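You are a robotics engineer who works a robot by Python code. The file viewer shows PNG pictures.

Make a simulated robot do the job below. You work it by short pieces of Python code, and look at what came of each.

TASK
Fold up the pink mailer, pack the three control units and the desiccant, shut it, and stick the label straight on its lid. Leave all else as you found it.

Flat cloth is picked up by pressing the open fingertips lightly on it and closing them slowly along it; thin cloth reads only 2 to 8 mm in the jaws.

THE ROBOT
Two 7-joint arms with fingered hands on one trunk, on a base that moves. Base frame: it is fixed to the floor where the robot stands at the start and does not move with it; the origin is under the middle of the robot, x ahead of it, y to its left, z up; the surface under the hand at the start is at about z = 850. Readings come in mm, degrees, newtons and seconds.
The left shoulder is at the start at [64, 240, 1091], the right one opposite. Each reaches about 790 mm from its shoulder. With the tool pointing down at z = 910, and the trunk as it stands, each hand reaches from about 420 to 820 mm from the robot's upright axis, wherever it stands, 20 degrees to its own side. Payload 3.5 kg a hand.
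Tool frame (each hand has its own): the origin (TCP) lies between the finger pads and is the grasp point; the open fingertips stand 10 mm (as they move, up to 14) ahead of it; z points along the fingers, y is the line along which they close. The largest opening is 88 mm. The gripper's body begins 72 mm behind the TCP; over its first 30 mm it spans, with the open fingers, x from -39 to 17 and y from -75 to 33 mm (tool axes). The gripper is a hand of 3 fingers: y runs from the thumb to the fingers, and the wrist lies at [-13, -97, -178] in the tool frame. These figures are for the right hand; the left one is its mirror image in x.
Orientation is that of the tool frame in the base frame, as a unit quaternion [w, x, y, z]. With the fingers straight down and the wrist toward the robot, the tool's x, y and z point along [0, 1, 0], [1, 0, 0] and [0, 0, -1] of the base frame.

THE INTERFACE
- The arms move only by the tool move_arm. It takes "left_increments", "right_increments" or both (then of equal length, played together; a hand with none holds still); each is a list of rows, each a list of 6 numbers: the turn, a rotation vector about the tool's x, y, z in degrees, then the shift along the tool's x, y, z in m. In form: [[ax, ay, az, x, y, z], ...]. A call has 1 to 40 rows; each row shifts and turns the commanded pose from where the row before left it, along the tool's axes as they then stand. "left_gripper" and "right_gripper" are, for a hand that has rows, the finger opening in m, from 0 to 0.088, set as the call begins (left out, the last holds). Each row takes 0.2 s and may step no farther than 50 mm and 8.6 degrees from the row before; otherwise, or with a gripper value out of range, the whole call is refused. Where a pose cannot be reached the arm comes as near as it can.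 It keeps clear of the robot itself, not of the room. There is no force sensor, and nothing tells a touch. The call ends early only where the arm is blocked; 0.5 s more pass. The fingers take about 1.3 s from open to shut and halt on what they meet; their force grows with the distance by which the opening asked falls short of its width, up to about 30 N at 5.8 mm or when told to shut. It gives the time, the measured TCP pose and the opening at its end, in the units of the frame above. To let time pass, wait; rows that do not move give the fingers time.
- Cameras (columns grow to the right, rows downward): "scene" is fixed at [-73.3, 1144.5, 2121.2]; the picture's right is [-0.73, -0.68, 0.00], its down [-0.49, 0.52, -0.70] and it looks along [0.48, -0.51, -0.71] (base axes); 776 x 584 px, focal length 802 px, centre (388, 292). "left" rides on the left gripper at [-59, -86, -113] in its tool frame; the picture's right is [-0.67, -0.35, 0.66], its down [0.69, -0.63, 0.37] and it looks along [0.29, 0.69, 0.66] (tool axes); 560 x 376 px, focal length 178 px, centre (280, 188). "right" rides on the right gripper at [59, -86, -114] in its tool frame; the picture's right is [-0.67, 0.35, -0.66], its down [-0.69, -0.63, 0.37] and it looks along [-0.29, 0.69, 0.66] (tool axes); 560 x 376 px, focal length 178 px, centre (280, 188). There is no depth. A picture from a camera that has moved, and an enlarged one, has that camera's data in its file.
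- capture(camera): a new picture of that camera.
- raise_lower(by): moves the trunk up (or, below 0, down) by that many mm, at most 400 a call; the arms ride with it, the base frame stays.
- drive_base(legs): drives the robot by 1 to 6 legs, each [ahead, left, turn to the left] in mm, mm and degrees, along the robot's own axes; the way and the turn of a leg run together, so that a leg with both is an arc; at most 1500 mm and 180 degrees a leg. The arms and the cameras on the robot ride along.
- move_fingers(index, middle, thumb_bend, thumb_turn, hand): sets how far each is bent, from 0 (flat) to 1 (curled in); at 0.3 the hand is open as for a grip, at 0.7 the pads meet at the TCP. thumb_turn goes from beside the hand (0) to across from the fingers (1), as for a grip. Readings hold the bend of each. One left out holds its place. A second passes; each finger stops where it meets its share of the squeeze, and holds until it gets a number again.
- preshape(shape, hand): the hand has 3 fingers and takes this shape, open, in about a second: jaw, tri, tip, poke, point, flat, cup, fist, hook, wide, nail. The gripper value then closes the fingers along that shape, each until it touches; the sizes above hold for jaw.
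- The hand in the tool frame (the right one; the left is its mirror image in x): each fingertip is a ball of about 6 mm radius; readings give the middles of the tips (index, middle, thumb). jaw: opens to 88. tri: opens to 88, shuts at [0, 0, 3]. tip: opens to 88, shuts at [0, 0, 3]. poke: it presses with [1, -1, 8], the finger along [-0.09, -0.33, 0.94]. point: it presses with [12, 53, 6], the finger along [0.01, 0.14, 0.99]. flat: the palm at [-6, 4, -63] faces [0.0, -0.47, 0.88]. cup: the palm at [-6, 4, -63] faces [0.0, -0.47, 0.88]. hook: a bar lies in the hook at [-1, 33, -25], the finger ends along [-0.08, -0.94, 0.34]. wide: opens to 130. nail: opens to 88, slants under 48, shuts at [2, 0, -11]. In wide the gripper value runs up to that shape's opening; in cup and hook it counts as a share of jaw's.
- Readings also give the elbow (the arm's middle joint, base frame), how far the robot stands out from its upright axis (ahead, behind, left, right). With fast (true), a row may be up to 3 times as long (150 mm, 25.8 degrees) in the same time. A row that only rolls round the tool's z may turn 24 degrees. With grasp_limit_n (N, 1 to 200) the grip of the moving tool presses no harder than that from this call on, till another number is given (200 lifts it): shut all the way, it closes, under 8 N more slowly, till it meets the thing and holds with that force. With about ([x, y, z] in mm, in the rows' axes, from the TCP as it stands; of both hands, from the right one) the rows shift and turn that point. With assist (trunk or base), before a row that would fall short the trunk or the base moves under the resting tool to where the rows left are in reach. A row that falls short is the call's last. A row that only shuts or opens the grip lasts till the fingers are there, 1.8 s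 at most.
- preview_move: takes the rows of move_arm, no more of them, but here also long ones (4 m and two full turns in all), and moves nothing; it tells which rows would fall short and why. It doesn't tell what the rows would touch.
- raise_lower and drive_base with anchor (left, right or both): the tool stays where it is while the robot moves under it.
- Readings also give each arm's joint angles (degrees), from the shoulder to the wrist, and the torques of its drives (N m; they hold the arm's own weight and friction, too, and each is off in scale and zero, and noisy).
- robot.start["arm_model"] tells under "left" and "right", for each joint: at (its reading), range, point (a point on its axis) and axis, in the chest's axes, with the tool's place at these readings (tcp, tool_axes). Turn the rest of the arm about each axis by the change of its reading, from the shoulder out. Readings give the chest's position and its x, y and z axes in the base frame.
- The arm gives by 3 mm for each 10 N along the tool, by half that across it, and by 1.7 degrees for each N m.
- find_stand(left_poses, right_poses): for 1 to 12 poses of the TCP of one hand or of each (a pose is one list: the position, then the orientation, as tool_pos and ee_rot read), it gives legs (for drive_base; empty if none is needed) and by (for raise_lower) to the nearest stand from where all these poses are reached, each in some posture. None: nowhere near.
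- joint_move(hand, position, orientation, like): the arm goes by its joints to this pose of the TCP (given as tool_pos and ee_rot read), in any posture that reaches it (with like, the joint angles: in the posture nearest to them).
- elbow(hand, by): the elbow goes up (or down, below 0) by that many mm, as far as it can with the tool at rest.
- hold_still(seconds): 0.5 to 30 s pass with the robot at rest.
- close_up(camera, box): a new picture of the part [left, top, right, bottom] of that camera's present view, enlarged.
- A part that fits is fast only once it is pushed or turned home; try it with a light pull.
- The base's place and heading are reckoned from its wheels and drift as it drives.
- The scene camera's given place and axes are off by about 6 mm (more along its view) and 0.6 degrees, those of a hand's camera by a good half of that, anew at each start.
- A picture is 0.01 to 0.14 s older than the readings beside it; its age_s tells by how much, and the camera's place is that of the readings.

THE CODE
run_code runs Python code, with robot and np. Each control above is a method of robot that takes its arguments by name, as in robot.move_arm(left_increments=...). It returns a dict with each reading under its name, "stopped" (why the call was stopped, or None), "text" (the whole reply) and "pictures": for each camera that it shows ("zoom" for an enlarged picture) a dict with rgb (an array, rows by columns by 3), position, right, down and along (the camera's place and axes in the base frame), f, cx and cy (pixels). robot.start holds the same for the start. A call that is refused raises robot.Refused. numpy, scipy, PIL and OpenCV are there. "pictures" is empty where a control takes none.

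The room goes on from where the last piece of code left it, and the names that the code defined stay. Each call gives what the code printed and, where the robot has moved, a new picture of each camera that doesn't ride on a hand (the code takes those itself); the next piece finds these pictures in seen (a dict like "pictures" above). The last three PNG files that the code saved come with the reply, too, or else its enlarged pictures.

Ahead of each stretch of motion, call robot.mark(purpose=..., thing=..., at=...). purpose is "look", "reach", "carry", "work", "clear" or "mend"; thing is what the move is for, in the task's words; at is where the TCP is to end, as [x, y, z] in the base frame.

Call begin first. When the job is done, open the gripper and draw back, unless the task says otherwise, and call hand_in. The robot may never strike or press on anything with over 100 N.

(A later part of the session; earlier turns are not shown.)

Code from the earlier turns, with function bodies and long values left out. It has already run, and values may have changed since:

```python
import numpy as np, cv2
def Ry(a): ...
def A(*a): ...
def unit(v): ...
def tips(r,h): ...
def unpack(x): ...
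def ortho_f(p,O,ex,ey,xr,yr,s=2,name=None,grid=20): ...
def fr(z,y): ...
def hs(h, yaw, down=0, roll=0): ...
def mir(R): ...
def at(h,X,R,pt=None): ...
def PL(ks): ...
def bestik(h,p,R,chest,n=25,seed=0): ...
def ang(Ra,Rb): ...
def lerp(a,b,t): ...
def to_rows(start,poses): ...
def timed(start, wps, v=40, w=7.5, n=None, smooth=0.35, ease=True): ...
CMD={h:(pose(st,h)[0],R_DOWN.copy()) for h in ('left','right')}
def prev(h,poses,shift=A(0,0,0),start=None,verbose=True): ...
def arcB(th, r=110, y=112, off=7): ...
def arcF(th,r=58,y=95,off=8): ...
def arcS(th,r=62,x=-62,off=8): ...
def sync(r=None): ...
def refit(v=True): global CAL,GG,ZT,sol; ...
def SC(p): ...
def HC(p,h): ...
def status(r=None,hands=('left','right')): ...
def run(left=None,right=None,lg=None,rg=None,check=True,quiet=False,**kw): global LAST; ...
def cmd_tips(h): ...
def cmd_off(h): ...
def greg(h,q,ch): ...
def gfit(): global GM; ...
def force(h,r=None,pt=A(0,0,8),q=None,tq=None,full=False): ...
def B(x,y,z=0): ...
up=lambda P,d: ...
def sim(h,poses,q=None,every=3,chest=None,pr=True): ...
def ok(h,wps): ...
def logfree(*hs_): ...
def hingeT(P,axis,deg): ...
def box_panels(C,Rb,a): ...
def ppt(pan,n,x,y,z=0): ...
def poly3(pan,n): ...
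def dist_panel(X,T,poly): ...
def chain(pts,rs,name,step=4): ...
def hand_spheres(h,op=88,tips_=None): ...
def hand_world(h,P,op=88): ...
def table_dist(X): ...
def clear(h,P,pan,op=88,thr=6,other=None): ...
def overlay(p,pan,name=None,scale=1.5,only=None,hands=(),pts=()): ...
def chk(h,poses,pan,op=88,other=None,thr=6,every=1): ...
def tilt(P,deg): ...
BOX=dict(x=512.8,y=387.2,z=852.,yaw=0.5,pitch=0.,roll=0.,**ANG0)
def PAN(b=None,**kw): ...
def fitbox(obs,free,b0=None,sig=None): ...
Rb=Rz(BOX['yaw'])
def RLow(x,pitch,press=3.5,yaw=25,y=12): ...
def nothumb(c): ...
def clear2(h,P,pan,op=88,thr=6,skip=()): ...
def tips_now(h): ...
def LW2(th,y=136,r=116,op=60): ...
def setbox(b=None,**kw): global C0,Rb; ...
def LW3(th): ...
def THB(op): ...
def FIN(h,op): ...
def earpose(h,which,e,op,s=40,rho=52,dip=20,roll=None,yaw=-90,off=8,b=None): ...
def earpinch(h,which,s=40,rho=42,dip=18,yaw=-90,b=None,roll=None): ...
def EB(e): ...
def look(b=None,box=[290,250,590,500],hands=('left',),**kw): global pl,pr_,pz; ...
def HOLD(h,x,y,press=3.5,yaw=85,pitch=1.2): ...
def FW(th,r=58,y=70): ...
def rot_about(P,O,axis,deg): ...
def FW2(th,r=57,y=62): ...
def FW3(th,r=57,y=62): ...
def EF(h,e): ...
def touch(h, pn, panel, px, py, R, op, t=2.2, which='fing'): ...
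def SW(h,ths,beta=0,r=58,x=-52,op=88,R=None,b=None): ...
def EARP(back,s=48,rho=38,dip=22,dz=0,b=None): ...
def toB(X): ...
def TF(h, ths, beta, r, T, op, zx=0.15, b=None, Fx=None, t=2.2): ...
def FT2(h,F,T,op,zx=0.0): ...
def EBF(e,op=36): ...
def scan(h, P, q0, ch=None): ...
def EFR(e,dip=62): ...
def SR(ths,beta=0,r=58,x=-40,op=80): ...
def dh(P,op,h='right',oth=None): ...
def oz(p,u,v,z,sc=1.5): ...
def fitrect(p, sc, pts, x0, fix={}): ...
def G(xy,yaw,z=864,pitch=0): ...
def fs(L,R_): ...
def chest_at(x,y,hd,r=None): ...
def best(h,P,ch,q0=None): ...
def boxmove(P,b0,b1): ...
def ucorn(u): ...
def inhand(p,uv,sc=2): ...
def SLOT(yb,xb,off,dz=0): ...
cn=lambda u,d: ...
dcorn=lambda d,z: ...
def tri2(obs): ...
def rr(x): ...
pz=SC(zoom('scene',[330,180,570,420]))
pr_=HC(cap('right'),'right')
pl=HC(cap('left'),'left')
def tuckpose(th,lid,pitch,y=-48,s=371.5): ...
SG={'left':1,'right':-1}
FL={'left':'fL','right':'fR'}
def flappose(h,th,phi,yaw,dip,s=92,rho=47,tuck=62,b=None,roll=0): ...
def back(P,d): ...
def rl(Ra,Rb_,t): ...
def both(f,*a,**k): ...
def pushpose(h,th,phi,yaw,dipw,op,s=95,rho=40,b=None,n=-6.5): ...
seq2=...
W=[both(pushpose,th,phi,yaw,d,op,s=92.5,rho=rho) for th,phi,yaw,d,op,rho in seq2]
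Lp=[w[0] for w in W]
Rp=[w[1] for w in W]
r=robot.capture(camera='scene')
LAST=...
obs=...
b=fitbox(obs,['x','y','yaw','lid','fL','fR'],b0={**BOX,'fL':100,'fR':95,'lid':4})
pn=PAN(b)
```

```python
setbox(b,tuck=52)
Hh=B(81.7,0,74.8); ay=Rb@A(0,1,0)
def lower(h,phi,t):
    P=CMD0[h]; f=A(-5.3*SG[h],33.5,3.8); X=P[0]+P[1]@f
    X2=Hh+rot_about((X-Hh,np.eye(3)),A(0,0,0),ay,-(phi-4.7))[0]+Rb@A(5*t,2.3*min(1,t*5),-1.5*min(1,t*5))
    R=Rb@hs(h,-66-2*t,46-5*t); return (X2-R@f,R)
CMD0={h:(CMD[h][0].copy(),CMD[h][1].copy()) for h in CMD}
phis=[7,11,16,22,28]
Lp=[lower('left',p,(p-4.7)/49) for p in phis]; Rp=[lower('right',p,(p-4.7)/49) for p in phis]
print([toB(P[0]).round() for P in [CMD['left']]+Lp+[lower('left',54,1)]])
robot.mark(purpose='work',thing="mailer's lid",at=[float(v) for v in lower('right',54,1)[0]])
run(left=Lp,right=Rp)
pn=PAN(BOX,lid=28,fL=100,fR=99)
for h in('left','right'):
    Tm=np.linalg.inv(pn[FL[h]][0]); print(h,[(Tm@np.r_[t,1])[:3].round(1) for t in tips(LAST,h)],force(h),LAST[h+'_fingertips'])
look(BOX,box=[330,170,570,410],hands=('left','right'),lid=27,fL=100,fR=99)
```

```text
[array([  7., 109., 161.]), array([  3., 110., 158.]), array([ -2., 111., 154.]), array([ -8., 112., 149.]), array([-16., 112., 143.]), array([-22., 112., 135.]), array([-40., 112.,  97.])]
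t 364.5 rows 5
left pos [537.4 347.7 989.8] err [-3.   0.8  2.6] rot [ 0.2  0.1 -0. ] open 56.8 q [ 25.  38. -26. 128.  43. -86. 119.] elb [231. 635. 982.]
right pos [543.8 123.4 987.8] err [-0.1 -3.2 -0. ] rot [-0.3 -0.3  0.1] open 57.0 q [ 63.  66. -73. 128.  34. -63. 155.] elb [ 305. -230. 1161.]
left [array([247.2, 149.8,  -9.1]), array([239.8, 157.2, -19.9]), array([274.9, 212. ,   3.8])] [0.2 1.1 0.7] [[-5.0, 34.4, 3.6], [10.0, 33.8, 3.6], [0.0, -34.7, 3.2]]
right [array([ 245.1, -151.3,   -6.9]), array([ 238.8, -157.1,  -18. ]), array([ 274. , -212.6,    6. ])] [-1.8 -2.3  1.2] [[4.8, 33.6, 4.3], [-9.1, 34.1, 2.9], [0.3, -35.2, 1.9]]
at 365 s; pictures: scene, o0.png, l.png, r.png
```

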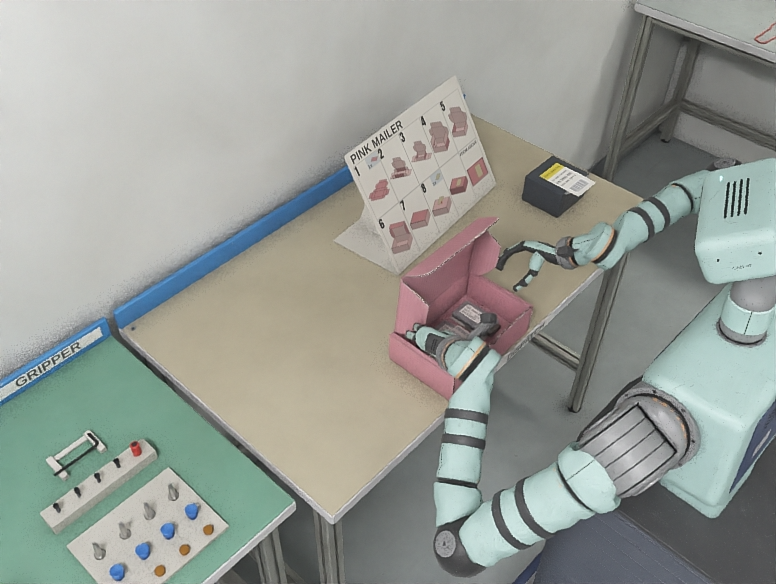

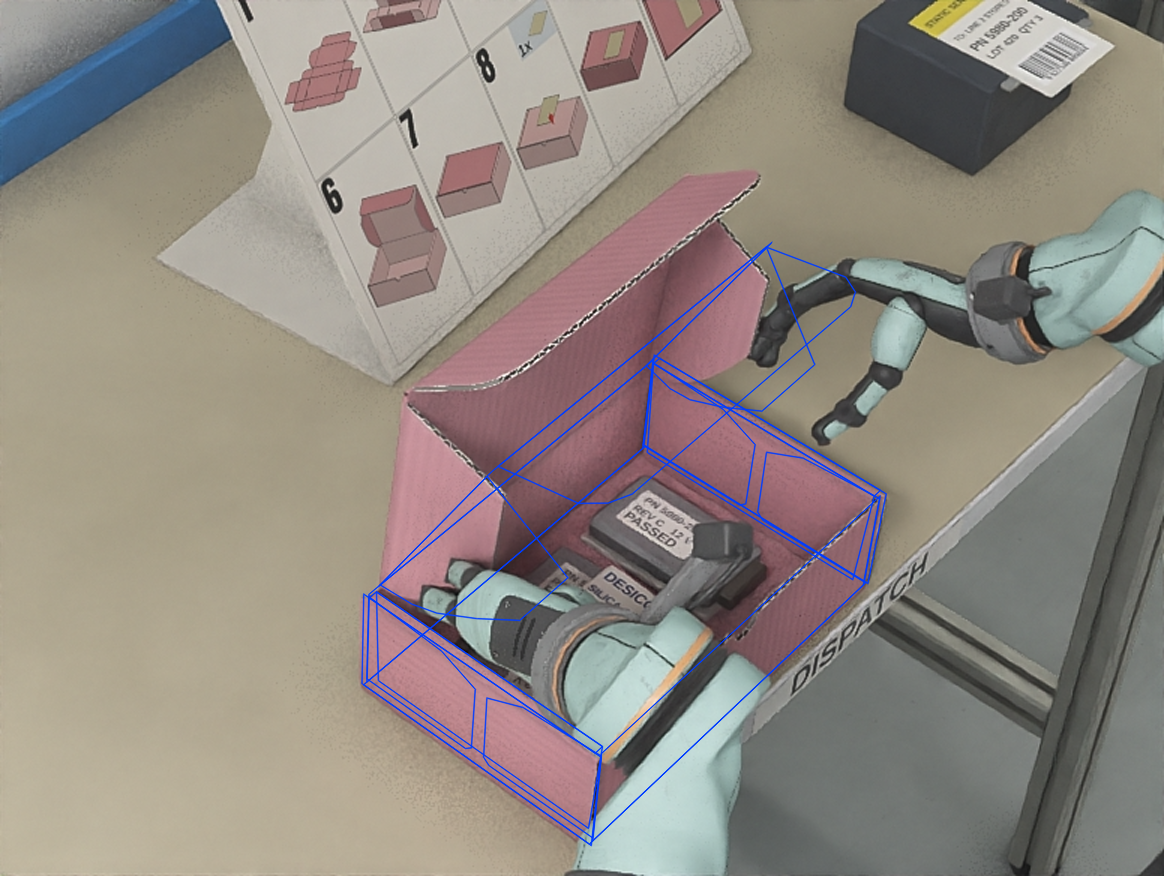

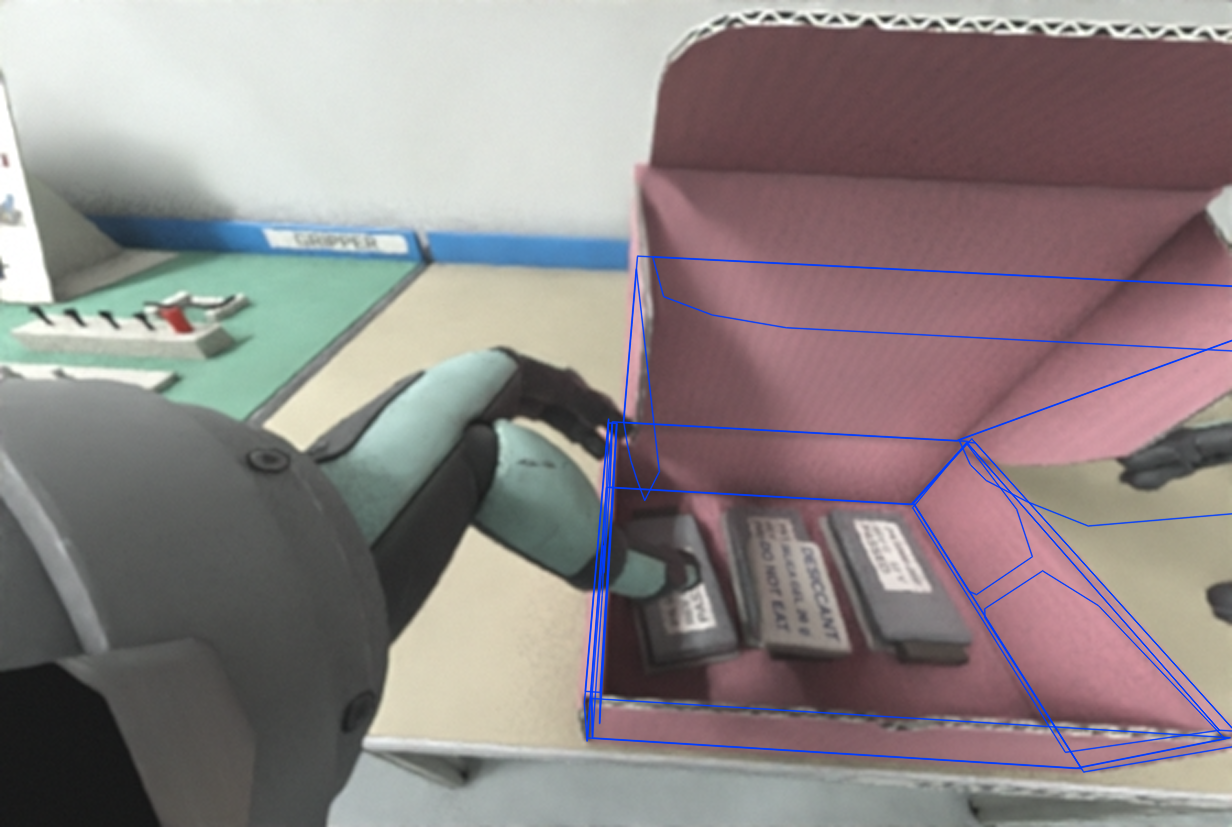

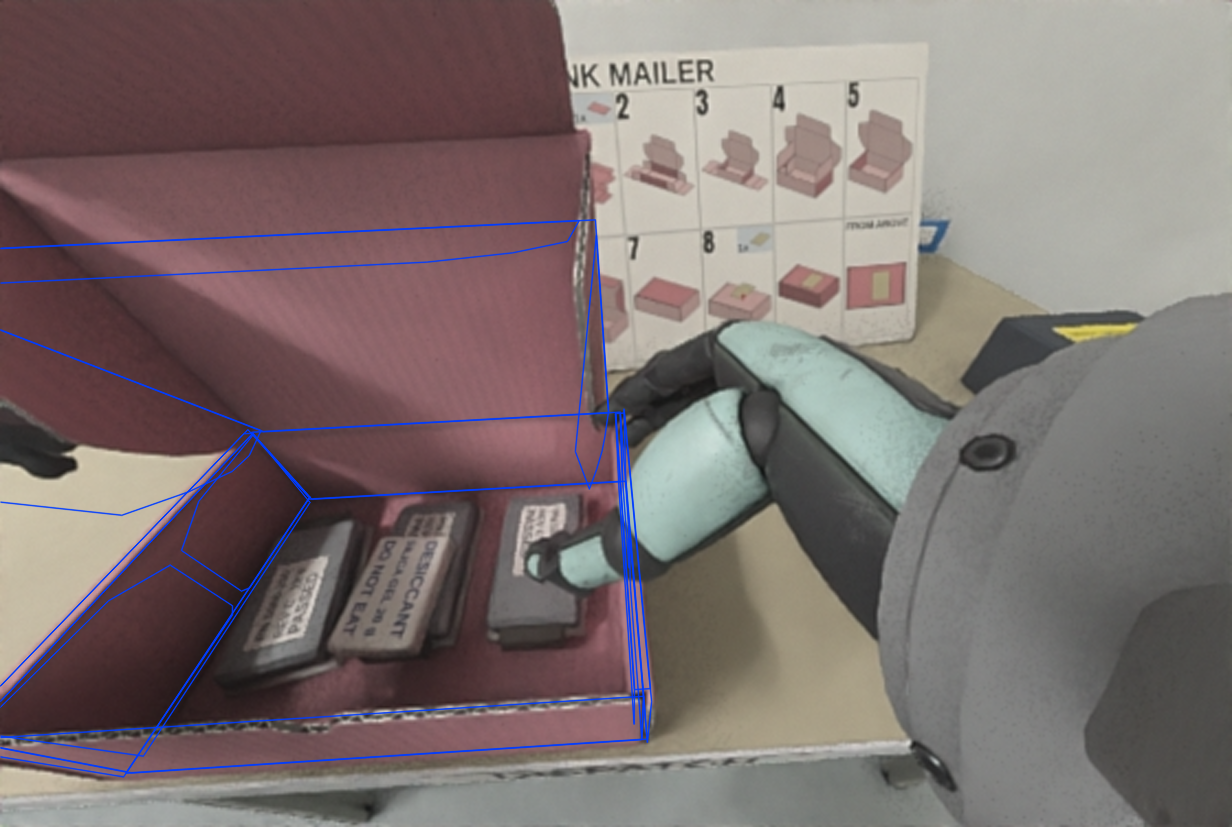

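```python
obs=[(pz,1.5,[('lid',316,117.3,406,394),('fL',287,183,504,494),('fR',287,-183,768,279),('front',-156.5,-125.3,880,497),('back',156.5,125.3,368,594),('back',156.5,-125.3,650,366)]),
(pl,2.2,[('lid',316,117.3,638,165),('fL',287,183,648,300),('front',-156.5,125.3,586,703),('back',156.5,-125.3,968,441)]),
(pr_,2.2,[('lid',316,-117.3,587,133),('fR',287,-183,581,265),('front',-156.5,-125.3,640,694),('back',156.5,125.3,252,431)])]
b=fitbox(obs,['x','y','yaw','lid','fL','fR'],b0={**BOX,'fL':95,'fR':95,'lid':6})
setbox(b)
pn=PAN(b)
for h in('left','right'):
    Tm=np.linalg.inv(pn[FL[h]][0]); print(h,[(Tm@np.r_[t,1])[:3].round(1) for t in tips(LAST,h)],[toB(t).round() for t in tips(LAST,h)])
def corner(h,phi,th=99,sT=112,rho=47,sF=143,yF=96,dip=42,gap=0,b=None):
    b=b or BOX; sg=SG[h]; pn=PAN(b,lid=phi+90-b['back'],fL=th,fR=th)
    T=ppt(pn,FL[h],156.5+sT,sg*(117.3+rho),-6.7); I=ppt(pn,'lid',156.5+sF,sg*yF,-6.7-gap)
    d=np.linalg.norm(I-T); op=np.sqrt(d*d-25)-12.5
    ft=A(0,-op/2-6.7,2.5); fi=A(-5*sg,op/2+5.8,3.8)
    z0=Rb@Ry(-phi)@A(0,-sg*np.cos(np.radians(dip)),-np.sin(np.radians(dip)))
    def frame(a,z): a=unit(a); z=unit(z-a*(a@z)); return np.c_[np.cross(a,z),a,z]
    R=frame(I-T,z0)@frame(fi-ft,A(0,0,1)).T
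    return (T-R@ft,R),op,pn
for phi in (-3,15,35,52):
    P,op,pn=corner('left',phi); print(phi,round(op,1),toB(P[0]).round(),(Rb.T@P[1]).round(2).T.tolist(),toB(P[0]+P[1]@A(13,-97,-178)).round(),clear2('left',P,{k:v for k,v in pn.items() if k in('lid','tuck','sL','tL','front','fL')},op,10))
```

```text
{'x': 565.4, 'y': 236.7, 'yaw': 1.4, 'lid': 5.2, 'fL': 95.6, 'fR': 94.5} res [-1.  -0.5 -0.3  0.4 -0.  -1.1 -0.6  0.2 -0.3  0.5  1.4 -3.   0.2 -0.7  0.4  4.9  1.4 -2.8 -1.1  0.3  1.  -0.8 -0.3  6.7  0.2  1.2 -1.4  0.9]
left [array([227.1, 183.2,  -8.8]), array([216.8, 187.9, -18.6]), array([229.8, 250.3,   8.4])] [array([  9., 120., 139.]), array([  4., 129., 128.]), array([-56.,  96., 136.])]
right [array([ 224.7, -183.2,   -7.8]), array([ 216. , -186.8,  -18.1]), array([ 228.7, -249.9,    9.2])] [array([   9., -120.,  137.]), array([   6., -130.,  127.]), array([-56., -98., 134.])]
-3 53.0 [ 69. 110. 204.] [[0.46, 0.57, -0.67], [0.88, -0.25, 0.39], [0.05, -0.78, -0.63]] [-20. 281. 269.] ['lid:idx1 -4', 'lid:mid2 6', 'tuck:idx1 -4', 'fL:idx1 1', 'fL:thb2 -0']
15 53.0 [ 30. 110. 194.] [[0.65, 0.57, -0.5], [0.72, -0.25, 0.64], [0.24, -0.78, -0.58]] [-75. 281. 228.] ['lid:idx1 -4', 'lid:mid2 6', 'tuck:idx1 -4', 'fL:idx1 1', 'fL:thb2 -0']
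35 53.0 [ -8. 110. 169.] [[0.78, 0.57, -0.25], [0.46, -0.25, 0.85], [0.43, -0.78, -0.46]] [-118.  281.  165.] ['lid:idx1 -4', 'lid:mid2 6', 'tuck:idx1 -4', 'fL:idx1 1', 'fL:thb2 -0']
52 53.0 [-31. 110. 139.] [[0.82, 0.57, -0.01], [0.19, -0.25, 0.95], [0.54, -0.78, -0.32]] [-135.  281.  103.] ['lid:idx1 -4', 'lid:mid2 6', 'tuck:idx1 -4', 'fL:idx1 1', 'fL:thb2 -0']
at 365 s; pictures: none, as the robot has not moved
```

```python
KW=dict(sT=118,rho=45,sF=136,yF=93,dip=32)
for phi in (-3,25,52):
    P,op,pn=corner('left',phi,**KW); print(phi,round(op,1),toB(P[0]).round(),(Rb.T@P[1]).round(2).T.tolist(),toB(P[0]+P[1]@A(13,-97,-178)).round(),clear2('left',P,{k:v for k,v in pn.items() if k in('lid','tuck','sL','tL','front','fL')},op,10))
OPC=op
def regrip(h):
    sg=SG[h]; PF,op,_=corner(h,-2,**KW); R0=CMD[h][1]; fi=A(-5*sg,op/2+5.8,3.8)
    def wp(x,y,z,t): R=rl(R0,PF[1],t); return (B(x,sg*y,z)-R@fi,R)
    I=toB(PF[0]+PF[1]@fi)
    return [wp(18,158,146,0.15),wp(48,186,168,0.48),wp(92,172,198,0.85),wp(I[0]+12,140,I[2],1),wp(I[0]+6,116,I[2],1),PF]
for h in('left','right'):
    W=regrip(h); pp=timed(CMD[h],W,v=22,w=6.5); print(len(pp),ok(h,pp))
    if h=='left':
        for P in pp: print(toB(P[0]).round(),[clear2(h,P,{k:v for k,v in PAN(BOX,lid=-4,fL=f_).items() if k in('lid','tuck','sL','tL','fL')},OPC,8) for f_ in(52,)])
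    o=sim(h,pp,every=3)
    p2=[corner(h,p,**KW)[0] for p in range(3,56,7)]; print('lower'); sim(h,p2,q=o[-1][0],every=2)
```

```text
-3 47.4 [ 71. 109. 203.] [[0.36, 0.5, -0.79], [0.92, -0.34, 0.2], [-0.17, -0.8, -0.58]] [ 16. 290. 276.] ['lid:idx2 -1', 'lid:mid2 5', 'tuck:idx1 5', 'fL:idx1 5', 'fL:thb2 -1']
25 47.4 [ 12. 109. 183.] [[0.69, 0.5, -0.53], [0.72, -0.34, 0.61], [0.12, -0.8, -0.59]] [-70. 290. 222.] ['lid:idx2 -1', 'lid:mid2 5', 'tuck:idx1 5', 'fL:idx1 5', 'fL:thb2 -1']
52 47.4 [-29. 109. 139.] [[0.85, 0.5, -0.16], [0.36, -0.34, 0.87], [0.38, -0.8, -0.47]] [-121.  290.  137.] ['lid:idx2 -1', 'lid:mid2 5', 'tuck:idx1 5', 'fL:idx1 5', 'fL:thb2 -1']
12 every row is in reach
[-20. 121. 137.] [[]]
[-15. 142. 141.] [[]]
[ -7. 160. 147.] [['fL:idx2 6']]
[  5. 176. 155.] [[]]
[ 19. 188. 164.] [[]]
[ 36. 189. 174.] [[]]
[ 53. 186. 184.] [[]]
[ 68. 177. 193.] [[]]
[ 76. 160. 200.] [['fL:thb2 7']]
[ 77. 140. 202.] [['lid:idx2 6', 'fL:idx2 6', 'fL:thb2 -6']]
[ 71. 119. 202.] [['lid:idx2 -3', 'lid:mid2 4', 'tuck:idx1 6', 'fL:idx1 1', 'fL:mid2 6', 'fL:thb1 -8']]
[ 68. 109. 202.] [['lid:idx2 -5', 'lid:mid2 1', 'tuck:idx1 0', 'fL:idx1 0', 'fL:thb0 -2']]
0 [ 25.  40. -24. 127.  45. -80. 115.] elb [226. 645. 987.] 
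3 [ 25.  57. -22. 117.  65. -50.  85.] elb [ 216.  709. 1052.] 
6 [ 37.  57. -24.  93. 112. -47.  33.] elb [ 263.  696. 1077.] 
9 [ 45.  43. -19.  81. 119. -63.  24.] elb [ 311.  639. 1058.] 
11 [ 45.  41. -21.  85. 113. -60.  28.] elb [ 314.  631. 1052.] 
lower
0 [ 42.  41. -19.  89. 110. -57.  25.] elb [ 300.  635. 1039.] 
2 [ 32.  39. -14.  99. 104. -50.  12.] elb [ 261.  636. 1002.] 
4 [ 22.  32.  -9. 105. 104. -48.  -8.] elb [218. 619. 964.] 
6 [ 14.  23.  -4. 106. 112. -51. -34.] elb [178. 582. 929.] 
7 [ 11.  17.  -1. 105. 117. -56. -46.] elb [161. 557. 917.] 
12 every row is in reach
0 [ 60.  67. -70. 126.  34. -59. 150.] elb [ 296. -239. 1158.] 
3 [ 67.  78. -79. 115.  30. -19. 129.] elb [ 269. -263. 1209.] 
6 [  90.   71. -106.   90.   22.   25.  116.] elb [ 315. -224. 1256.] 
9 [  91.   61. -105.   77.   12.   39.  117.] elb [ 353. -184. 1248.] 
11 [  91.   60. -104.   81.   14.   32.  118.] elb [ 357. -179. 1248.] 
lower
0 [ 87.  62. -98.  86.  16.  28. 111.] elb [ 346. -194. 1236.] 
2 [ 70.  67. -79.  97.  19.  19.  92.] elb [ 315. -228. 1187.] 
4 [ 50.  65. -61. 103.  18.  17.  72.] elb [ 280. -242. 1125.] 
6 [ 36.  59. -49. 104.  11.  22.  55.] elb [ 247. -239. 1068.] 
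7 [ 31.  56. -46. 103.   6.  27.  47.] elb [ 232. -233. 1045.]
at 365 s; pictures: scene
```

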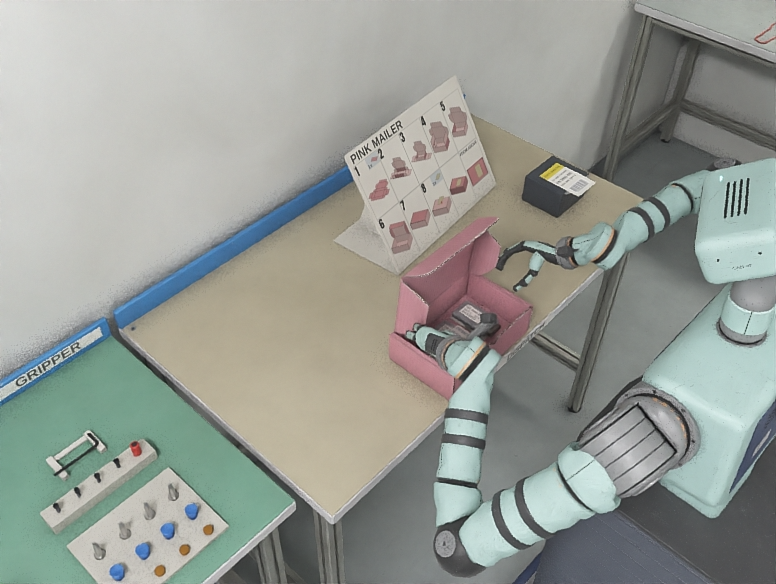

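```python
robot.mark(purpose='mend',thing="mailer's lid",at=[float(v) for v in CMD['right'][0]])
LAST=robot.elbow(hand='right',by=-180); status()
print(cmd_off('right').round(1))
for h in('right',):
    W=regrip(h); pp=timed(CMD[h],W,v=22,w=6.5); print(len(pp),ok(h,pp))
    o=sim(h,pp,every=3)
    p2=[corner(h,p,**KW)[0] for p in range(3,56,7)]; print('lower'); sim(h,p2,q=o[-1][0],every=2)
look(BOX,box=[330,170,570,410],hands=('left','right'))
```

```text
left pos [537.5 348.1 989.5] err [-2.9  1.2  2.3] rot [ 0.1 -0.1 -0.1] open 56.8 q [ 26.  38. -26. 129.  44. -86. 119.] elb [232. 634. 978.]
right pos [543.6 124.3 987.4] err [-0.3 -2.3 -0.4] rot [-0.4 -0.3  0.1] open 56.6 q [ 27.  38. -26. 126.  45. -82. 114.] elb [ 236. -167.  979.]
[[ 0.5 -1.3 -0.4]
 [-0.1 -1.2 -0.3]
 [ 0.2 -1.1 -0.8]]
12 every row is in reach
0 [ 27.  39. -25. 125.  47. -79. 111.] elb [ 234. -177.  985.] 
3 [ 29.  55. -23. 114.  69. -51.  81.] elb [ 229. -236. 1044.] 
6 [ 41.  52. -23.  89. 113. -53.  32.] elb [ 278. -216. 1065.] 
9 [ 49.  39. -18.  76. 119. -69.  23.] elb [ 325. -156. 1054.] 
11 [ 48.  37. -20.  80. 113. -65.  27.] elb [ 325. -147. 1046.] 
lower
0 [ 45.  37. -18.  85. 111. -63.  24.] elb [ 312. -151. 1033.] 
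2 [ 35.  34. -13.  96. 106. -57.  10.] elb [ 272. -153.  994.] 
4 [ 25.  28.  -8. 102. 106. -54.  -9.] elb [ 230. -136.  956.] 
6 [ 17.  20.  -2. 103. 112. -57. -33.] elb [ 191. -103.  925.] 
7 [ 15.  15.   0. 102. 117. -61. -45.] elb [175. -82. 914.]
at 366 s; pictures: scene, o0.png, l.png, r.png
```

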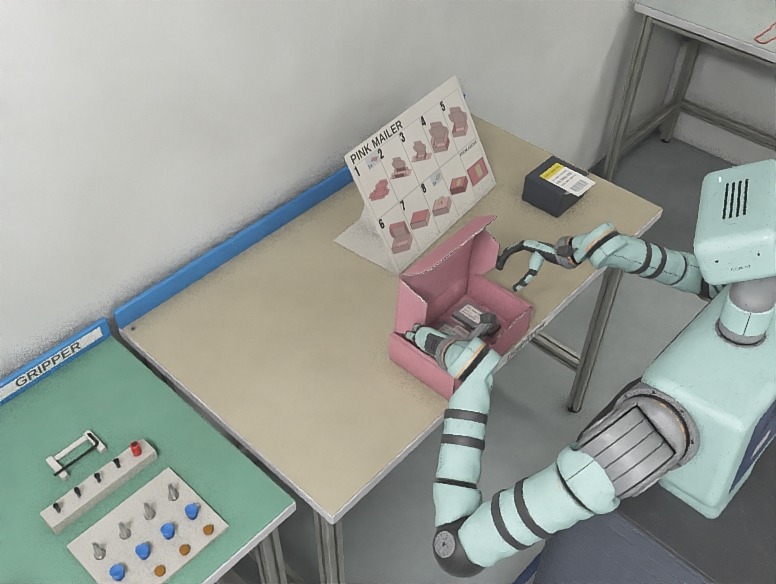

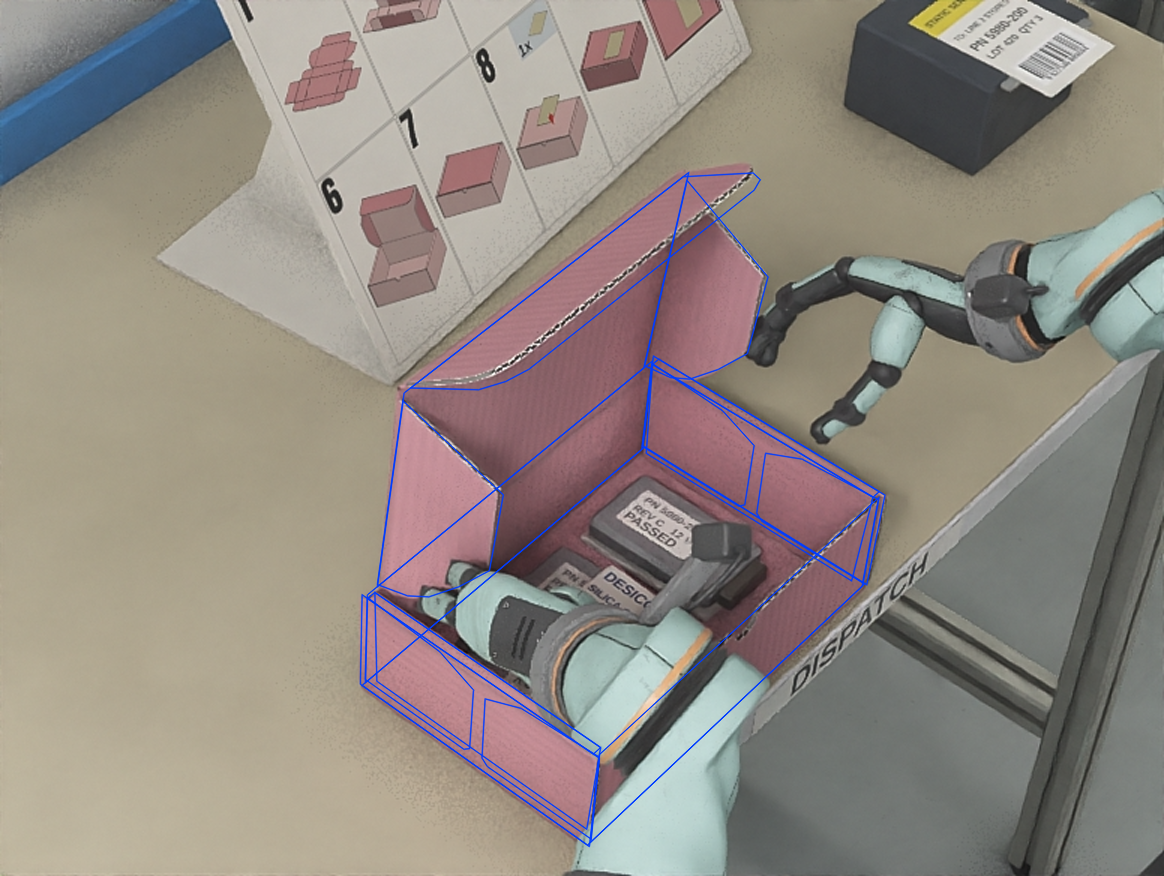

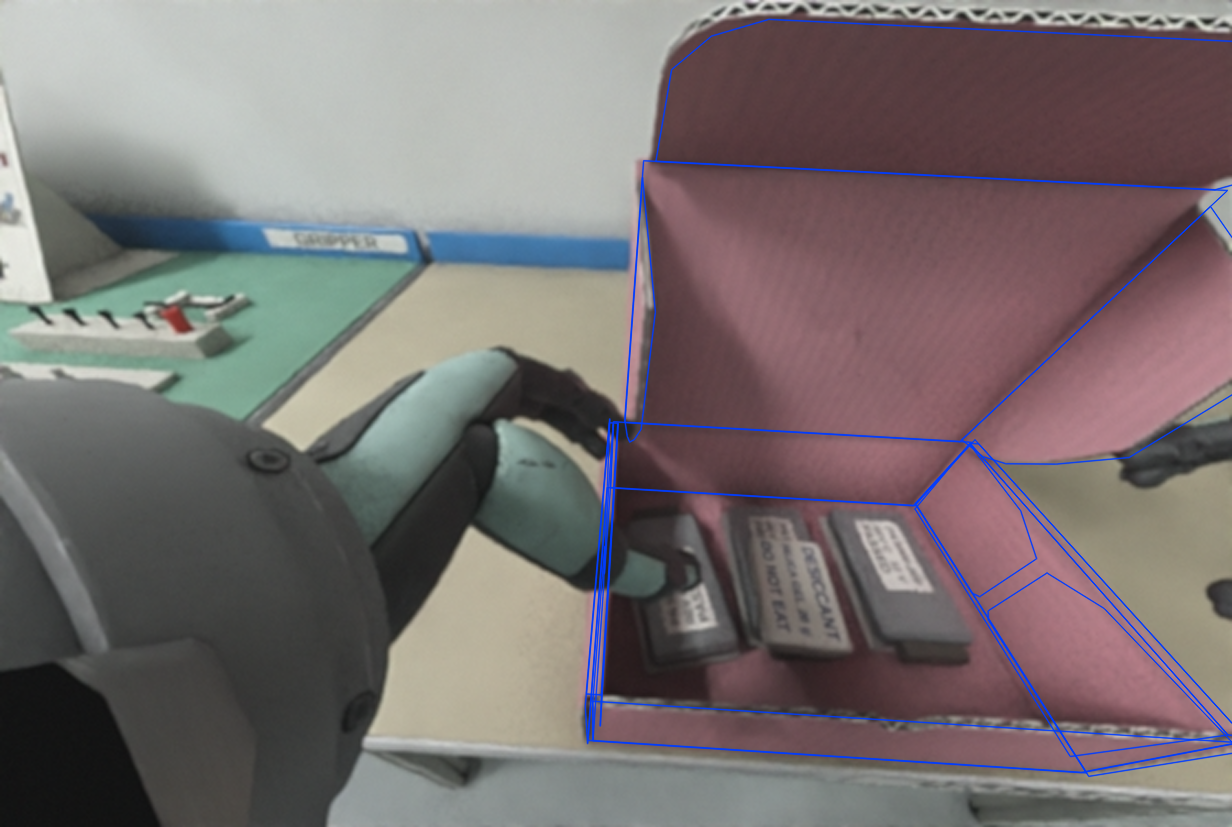

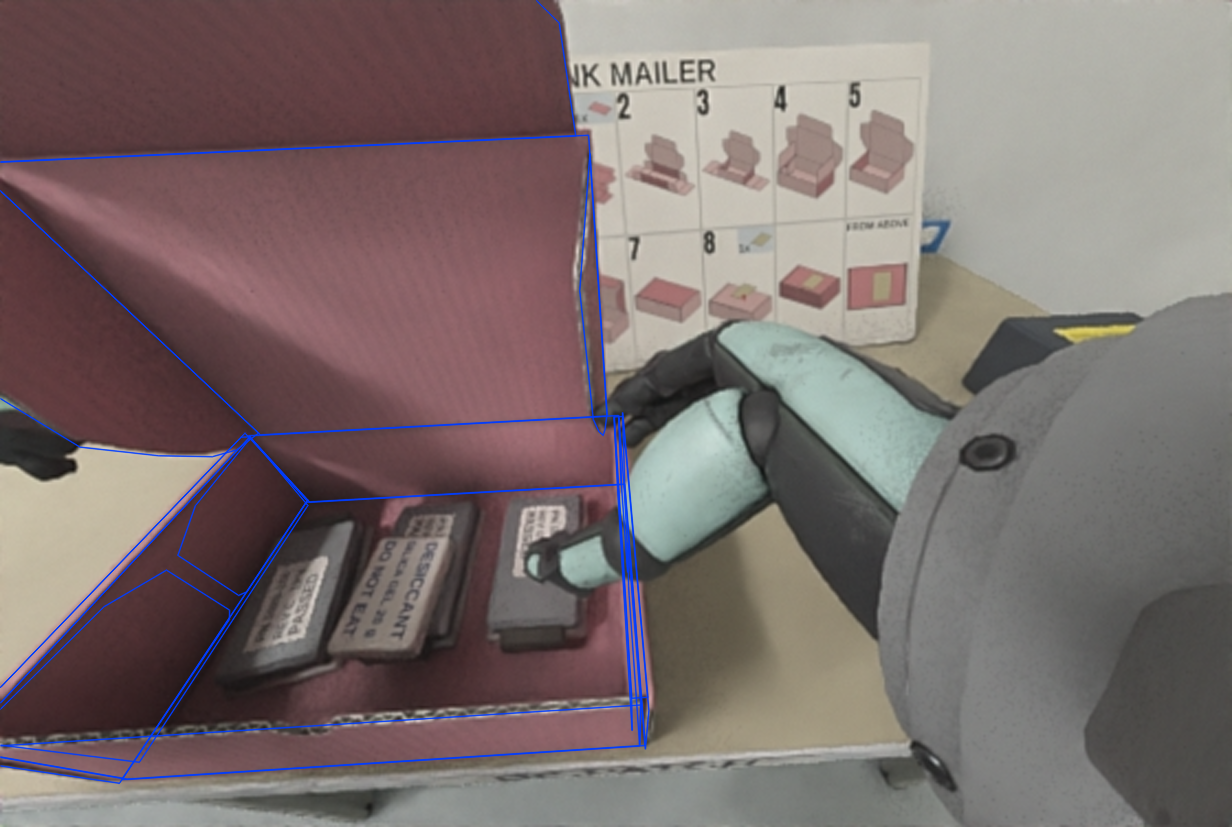

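```python
setbox(BOX,y=235.6,x=565.4)
def regrip(h):
    sg=SG[h]; PF,op,_=corner(h,-2,**KW); R0=CMD[h][1]; fi=A(-5*sg,op/2+5.8,3.8)
    def wp(x,y,z,t): R=rl(R0,PF[1],t); return (B(x,sg*y,z)-R@fi,R)
    I=toB(PF[0]+PF[1]@fi)
    return [wp(17,160,146,0.15),wp(46,190,168,0.48),wp(94,176,198,0.85),wp(I[0]+15,142,I[2],1),wp(I[0]+11,112,I[2],1),corner(h,0,**KW)[0]]
OFFL=A(2.4,0,-1.8); OFFR=A(0,1,0)
Lp=timed(CMD['left'],[(p+OFFL,R) for p,R in regrip('left')],n=15); Rp=timed(CMD['right'],[(p+OFFR,R) for p,R in regrip('right')],n=15)
for P in Lp: print(toB(P[0]).round(),[clear2('left',P,{k:v for k,v in PAN(BOX,lid=-5,fL=f_).items() if k in('lid','tuck','sL','tL','fL')},OPC,8) for f_ in(52,)])
robot.mark(purpose='mend',thing="mailer's lid and side flaps",at=[float(v) for v in Rp[-1][0]])
run(left=Lp,right=Rp,lg=OPC,rg=OPC)
pn=PAN(BOX,lid=0,fL=99,fR=99)
for h in('left','right'):
    Tm=np.linalg.inv(pn[FL[h]][0]); print(h,[(Tm@np.r_[t,1])[:3].round(1) for t in tips(LAST,h)],force(h),LAST[h+'_fingertips'])
look(BOX,box=[330,170,570,410],hands=('left','right'),lid=0,fL=98,fR=98)
```

```text
[-20. 123. 137.] [[]]
[-14. 142. 141.] [[]]
[ -7. 159. 145.] [['fL:idx2 7']]
[  0. 171. 150.] [[]]
[  9. 182. 155.] [[]]
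[ 18. 189. 161.] [[]]
[ 28. 192. 167.] [[]]
[ 40. 192. 173.] [[]]
[ 53. 191. 180.] [[]]
[ 64. 186. 187.] [[]]
[ 75. 174. 193.] [[]]
[ 82. 157. 198.] [['fL:thb2 7']]
[ 80. 137. 200.] [['lid:idx2 5', 'fL:idx2 5', 'fL:thb2 -7']]
[ 73. 117. 200.] [['lid:idx2 -3', 'lid:mid2 4', 'tuck:idx1 6', 'fL:idx1 0', 'fL:mid2 7', 'fL:thb1 -9']]
[ 66. 108. 200.] [['lid:idx1 -8', 'lid:mid2 -3', 'tuck:idx1 -3', 'fL:idx1 -4', 'fL:thb0 -2']]
t 369.3 rows 15
left pos [ 628.1  345.1 1054.2] err [-1.  -0.6  2.2] rot [ 0.  -0.2 -0.4] open 47.7 q [ 46.  45. -25.  88. 114. -55.  26.] elb [ 308.  644. 1057.]
right pos [ 630.9  128.4 1053.4] err [-1.1 -1.2 -0.4] rot [ 0.1 -0.   0.2] open 47.3 q [ 48.  41. -24.  84. 116. -59.  24.] elb [ 316. -165. 1056.]
left [array([293.2, 113.1,  24.9]), array([282.8, 105.8,  18.9]), array([274. , 160.5,  -7.1])] [ 0.   3.  -0.7] [[-4.7, 29.0, 2.8], [9.3, 29.6, 2.4], [1.2, -31.1, 2.2]]
right [array([ 292.1, -115.3,   23.3]), array([ 282. , -108. ,   17.9]), array([ 272.5, -162.3,   -8.7])] [ 0.9 -2.6 -0. ] [[4.4, 28.8, 2.7], [-9.1, 29.8, 2.5], [-2.3, -31.0, 2.0]]
at 370 s; pictures: scene, o0.png, l.png, r.png
```

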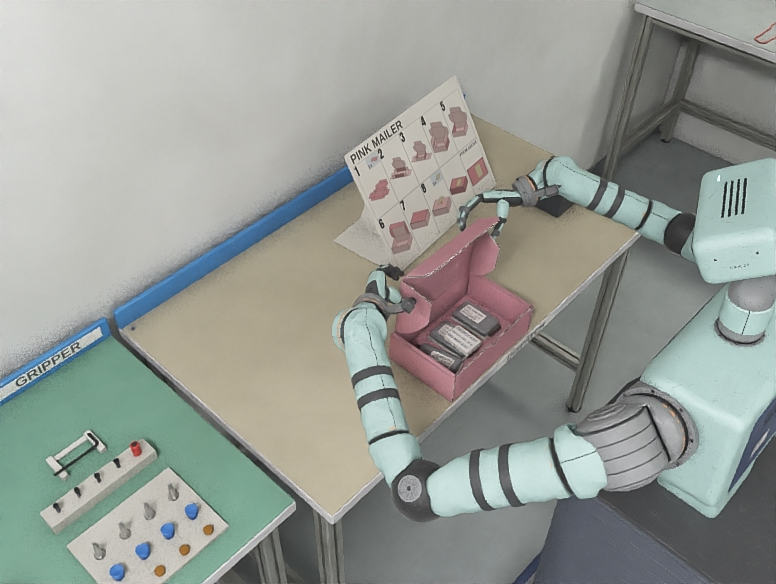

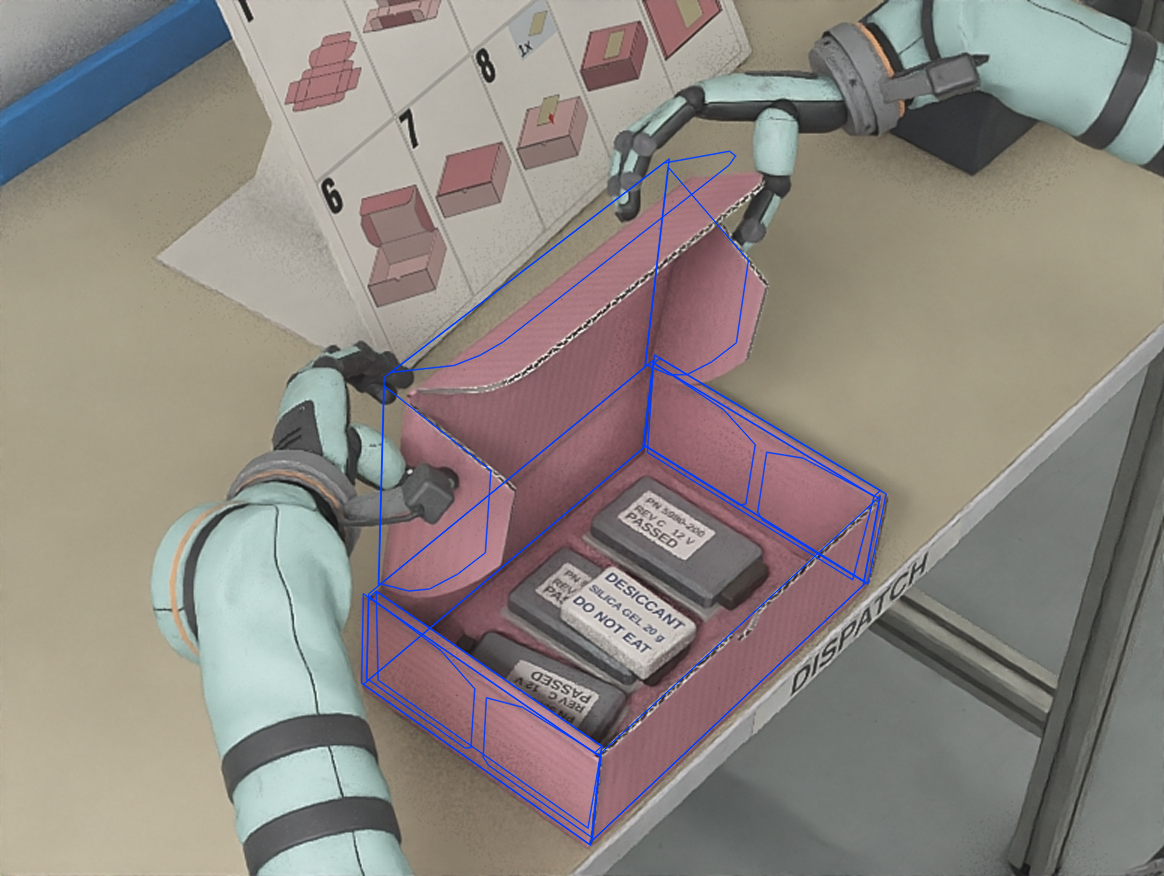

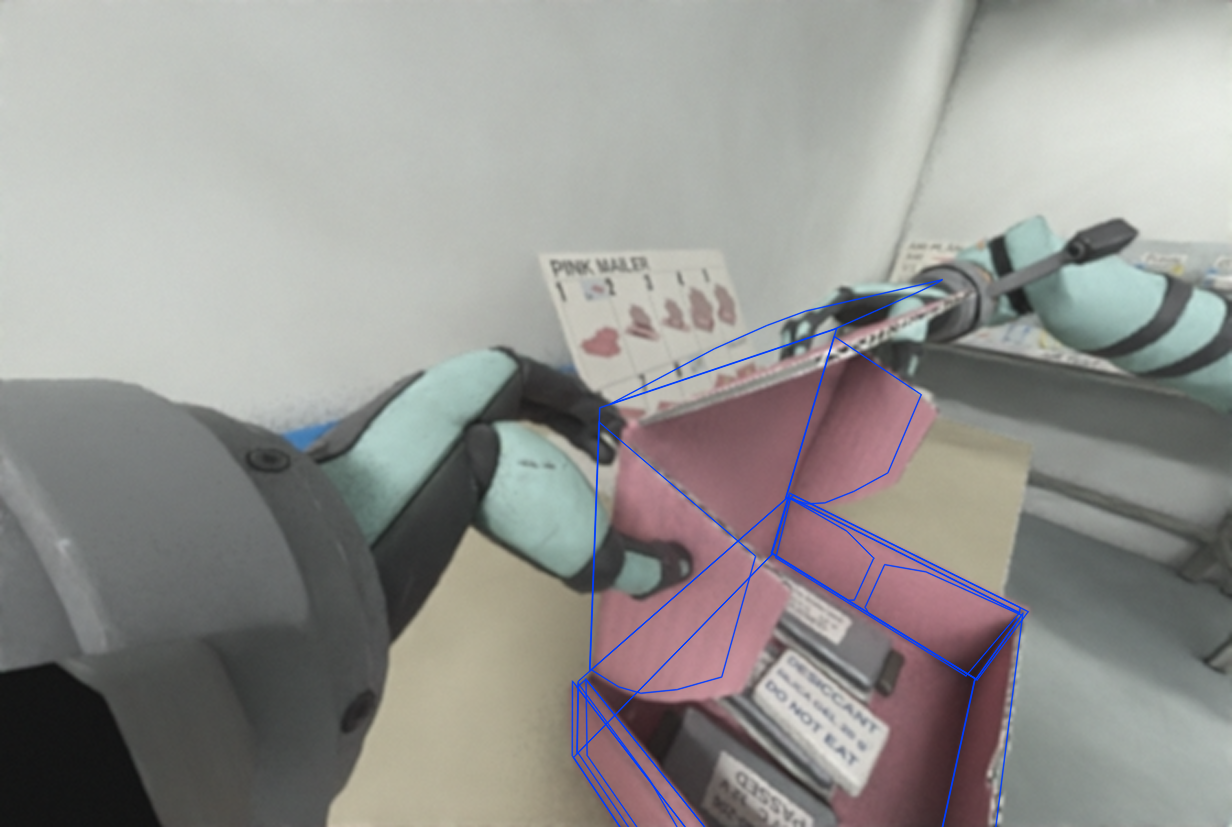

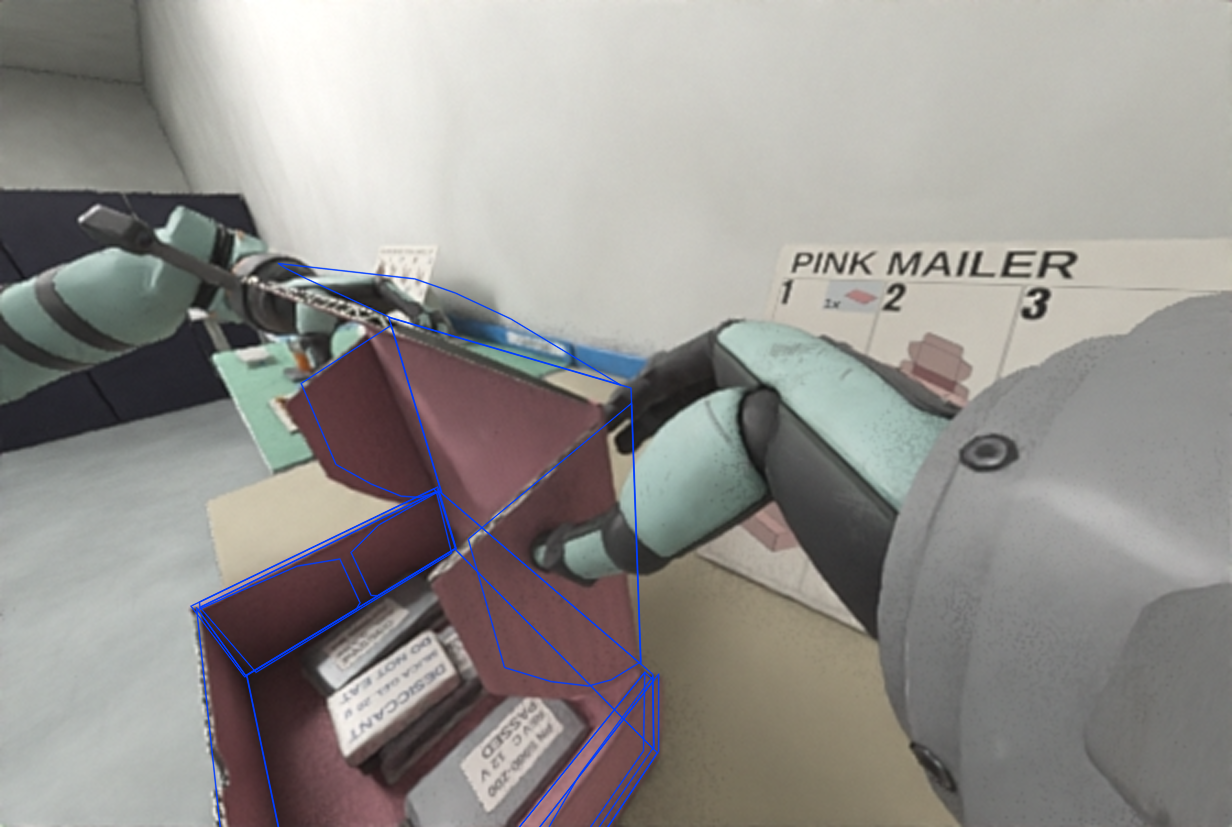

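```python
def cboth(phi,dz=0,dx=0,th=99):
    l=corner('left',phi,th=th,**KW)[0]; r=corner('right',phi,th=th,**KW)[0]; d=Rb@A(dx,0,-dz)
    return (l[0]+OFFL+d,l[1]),(r[0]+OFFR+d,r[1])
W=[cboth(3,2),cboth(7,4),cboth(11.5,6),cboth(16,7)]
robot.mark(purpose='work',thing="mailer's lid",at=[float(v) for v in cboth(52,7)[1][0]])
run(left=[w[0] for w in W],right=[w[1] for w in W])
pn=PAN(BOX,lid=16,fL=99,fR=99)
for h in('left','right'):
    Tm=np.linalg.inv(pn[FL[h]][0]); print(h,[(Tm@np.r_[t,1])[:3].round(1) for t in tips(LAST,h)],force(h),LAST[h+'_fingertips'])
look(BOX,box=[330,170,570,410],hands=('left','right'),lid=16,fL=98,fR=98)
```

```text
t 370.9 rows 4
left pos [ 593.1  343.2 1037.5] err [-1.7 -1.6  2.2] rot [-0.2 -0.1 -0.2] open 47.0 q [ 33.  42. -19.  99. 106. -46.  10.] elb [ 265.  648. 1016.]
right pos [ 597.7  128.  1036.8] err [ 0.1 -0.8 -0.3] rot [-0. -0. -0.] open 47.3 q [ 35.  39. -18.  96. 109. -51.   8.] elb [ 276. -167. 1010.]
left [array([285.8, 114.8,  26. ]), array([275.9, 108.5,  19.5]), array([268.8, 164.9,  -3.8])] [-1.4  3.   1.5] [[-4.1, 29.9, 3.3], [9.3, 29.6, 2.4], [-1.9, -30.8, 3.6]]
right [array([ 286.7, -115.7,   25. ]), array([ 275.4, -108.9,   18.1]), array([ 268.8, -165.3,   -4.5])] [ 0.7 -1.8  1.7] [[5.8, 30.2, 3.0], [-9.1, 29.8, 2.5], [2.5, -30.2, 3.9]]
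at 371 s; pictures: scene, o0.png, l.png, r.png
```

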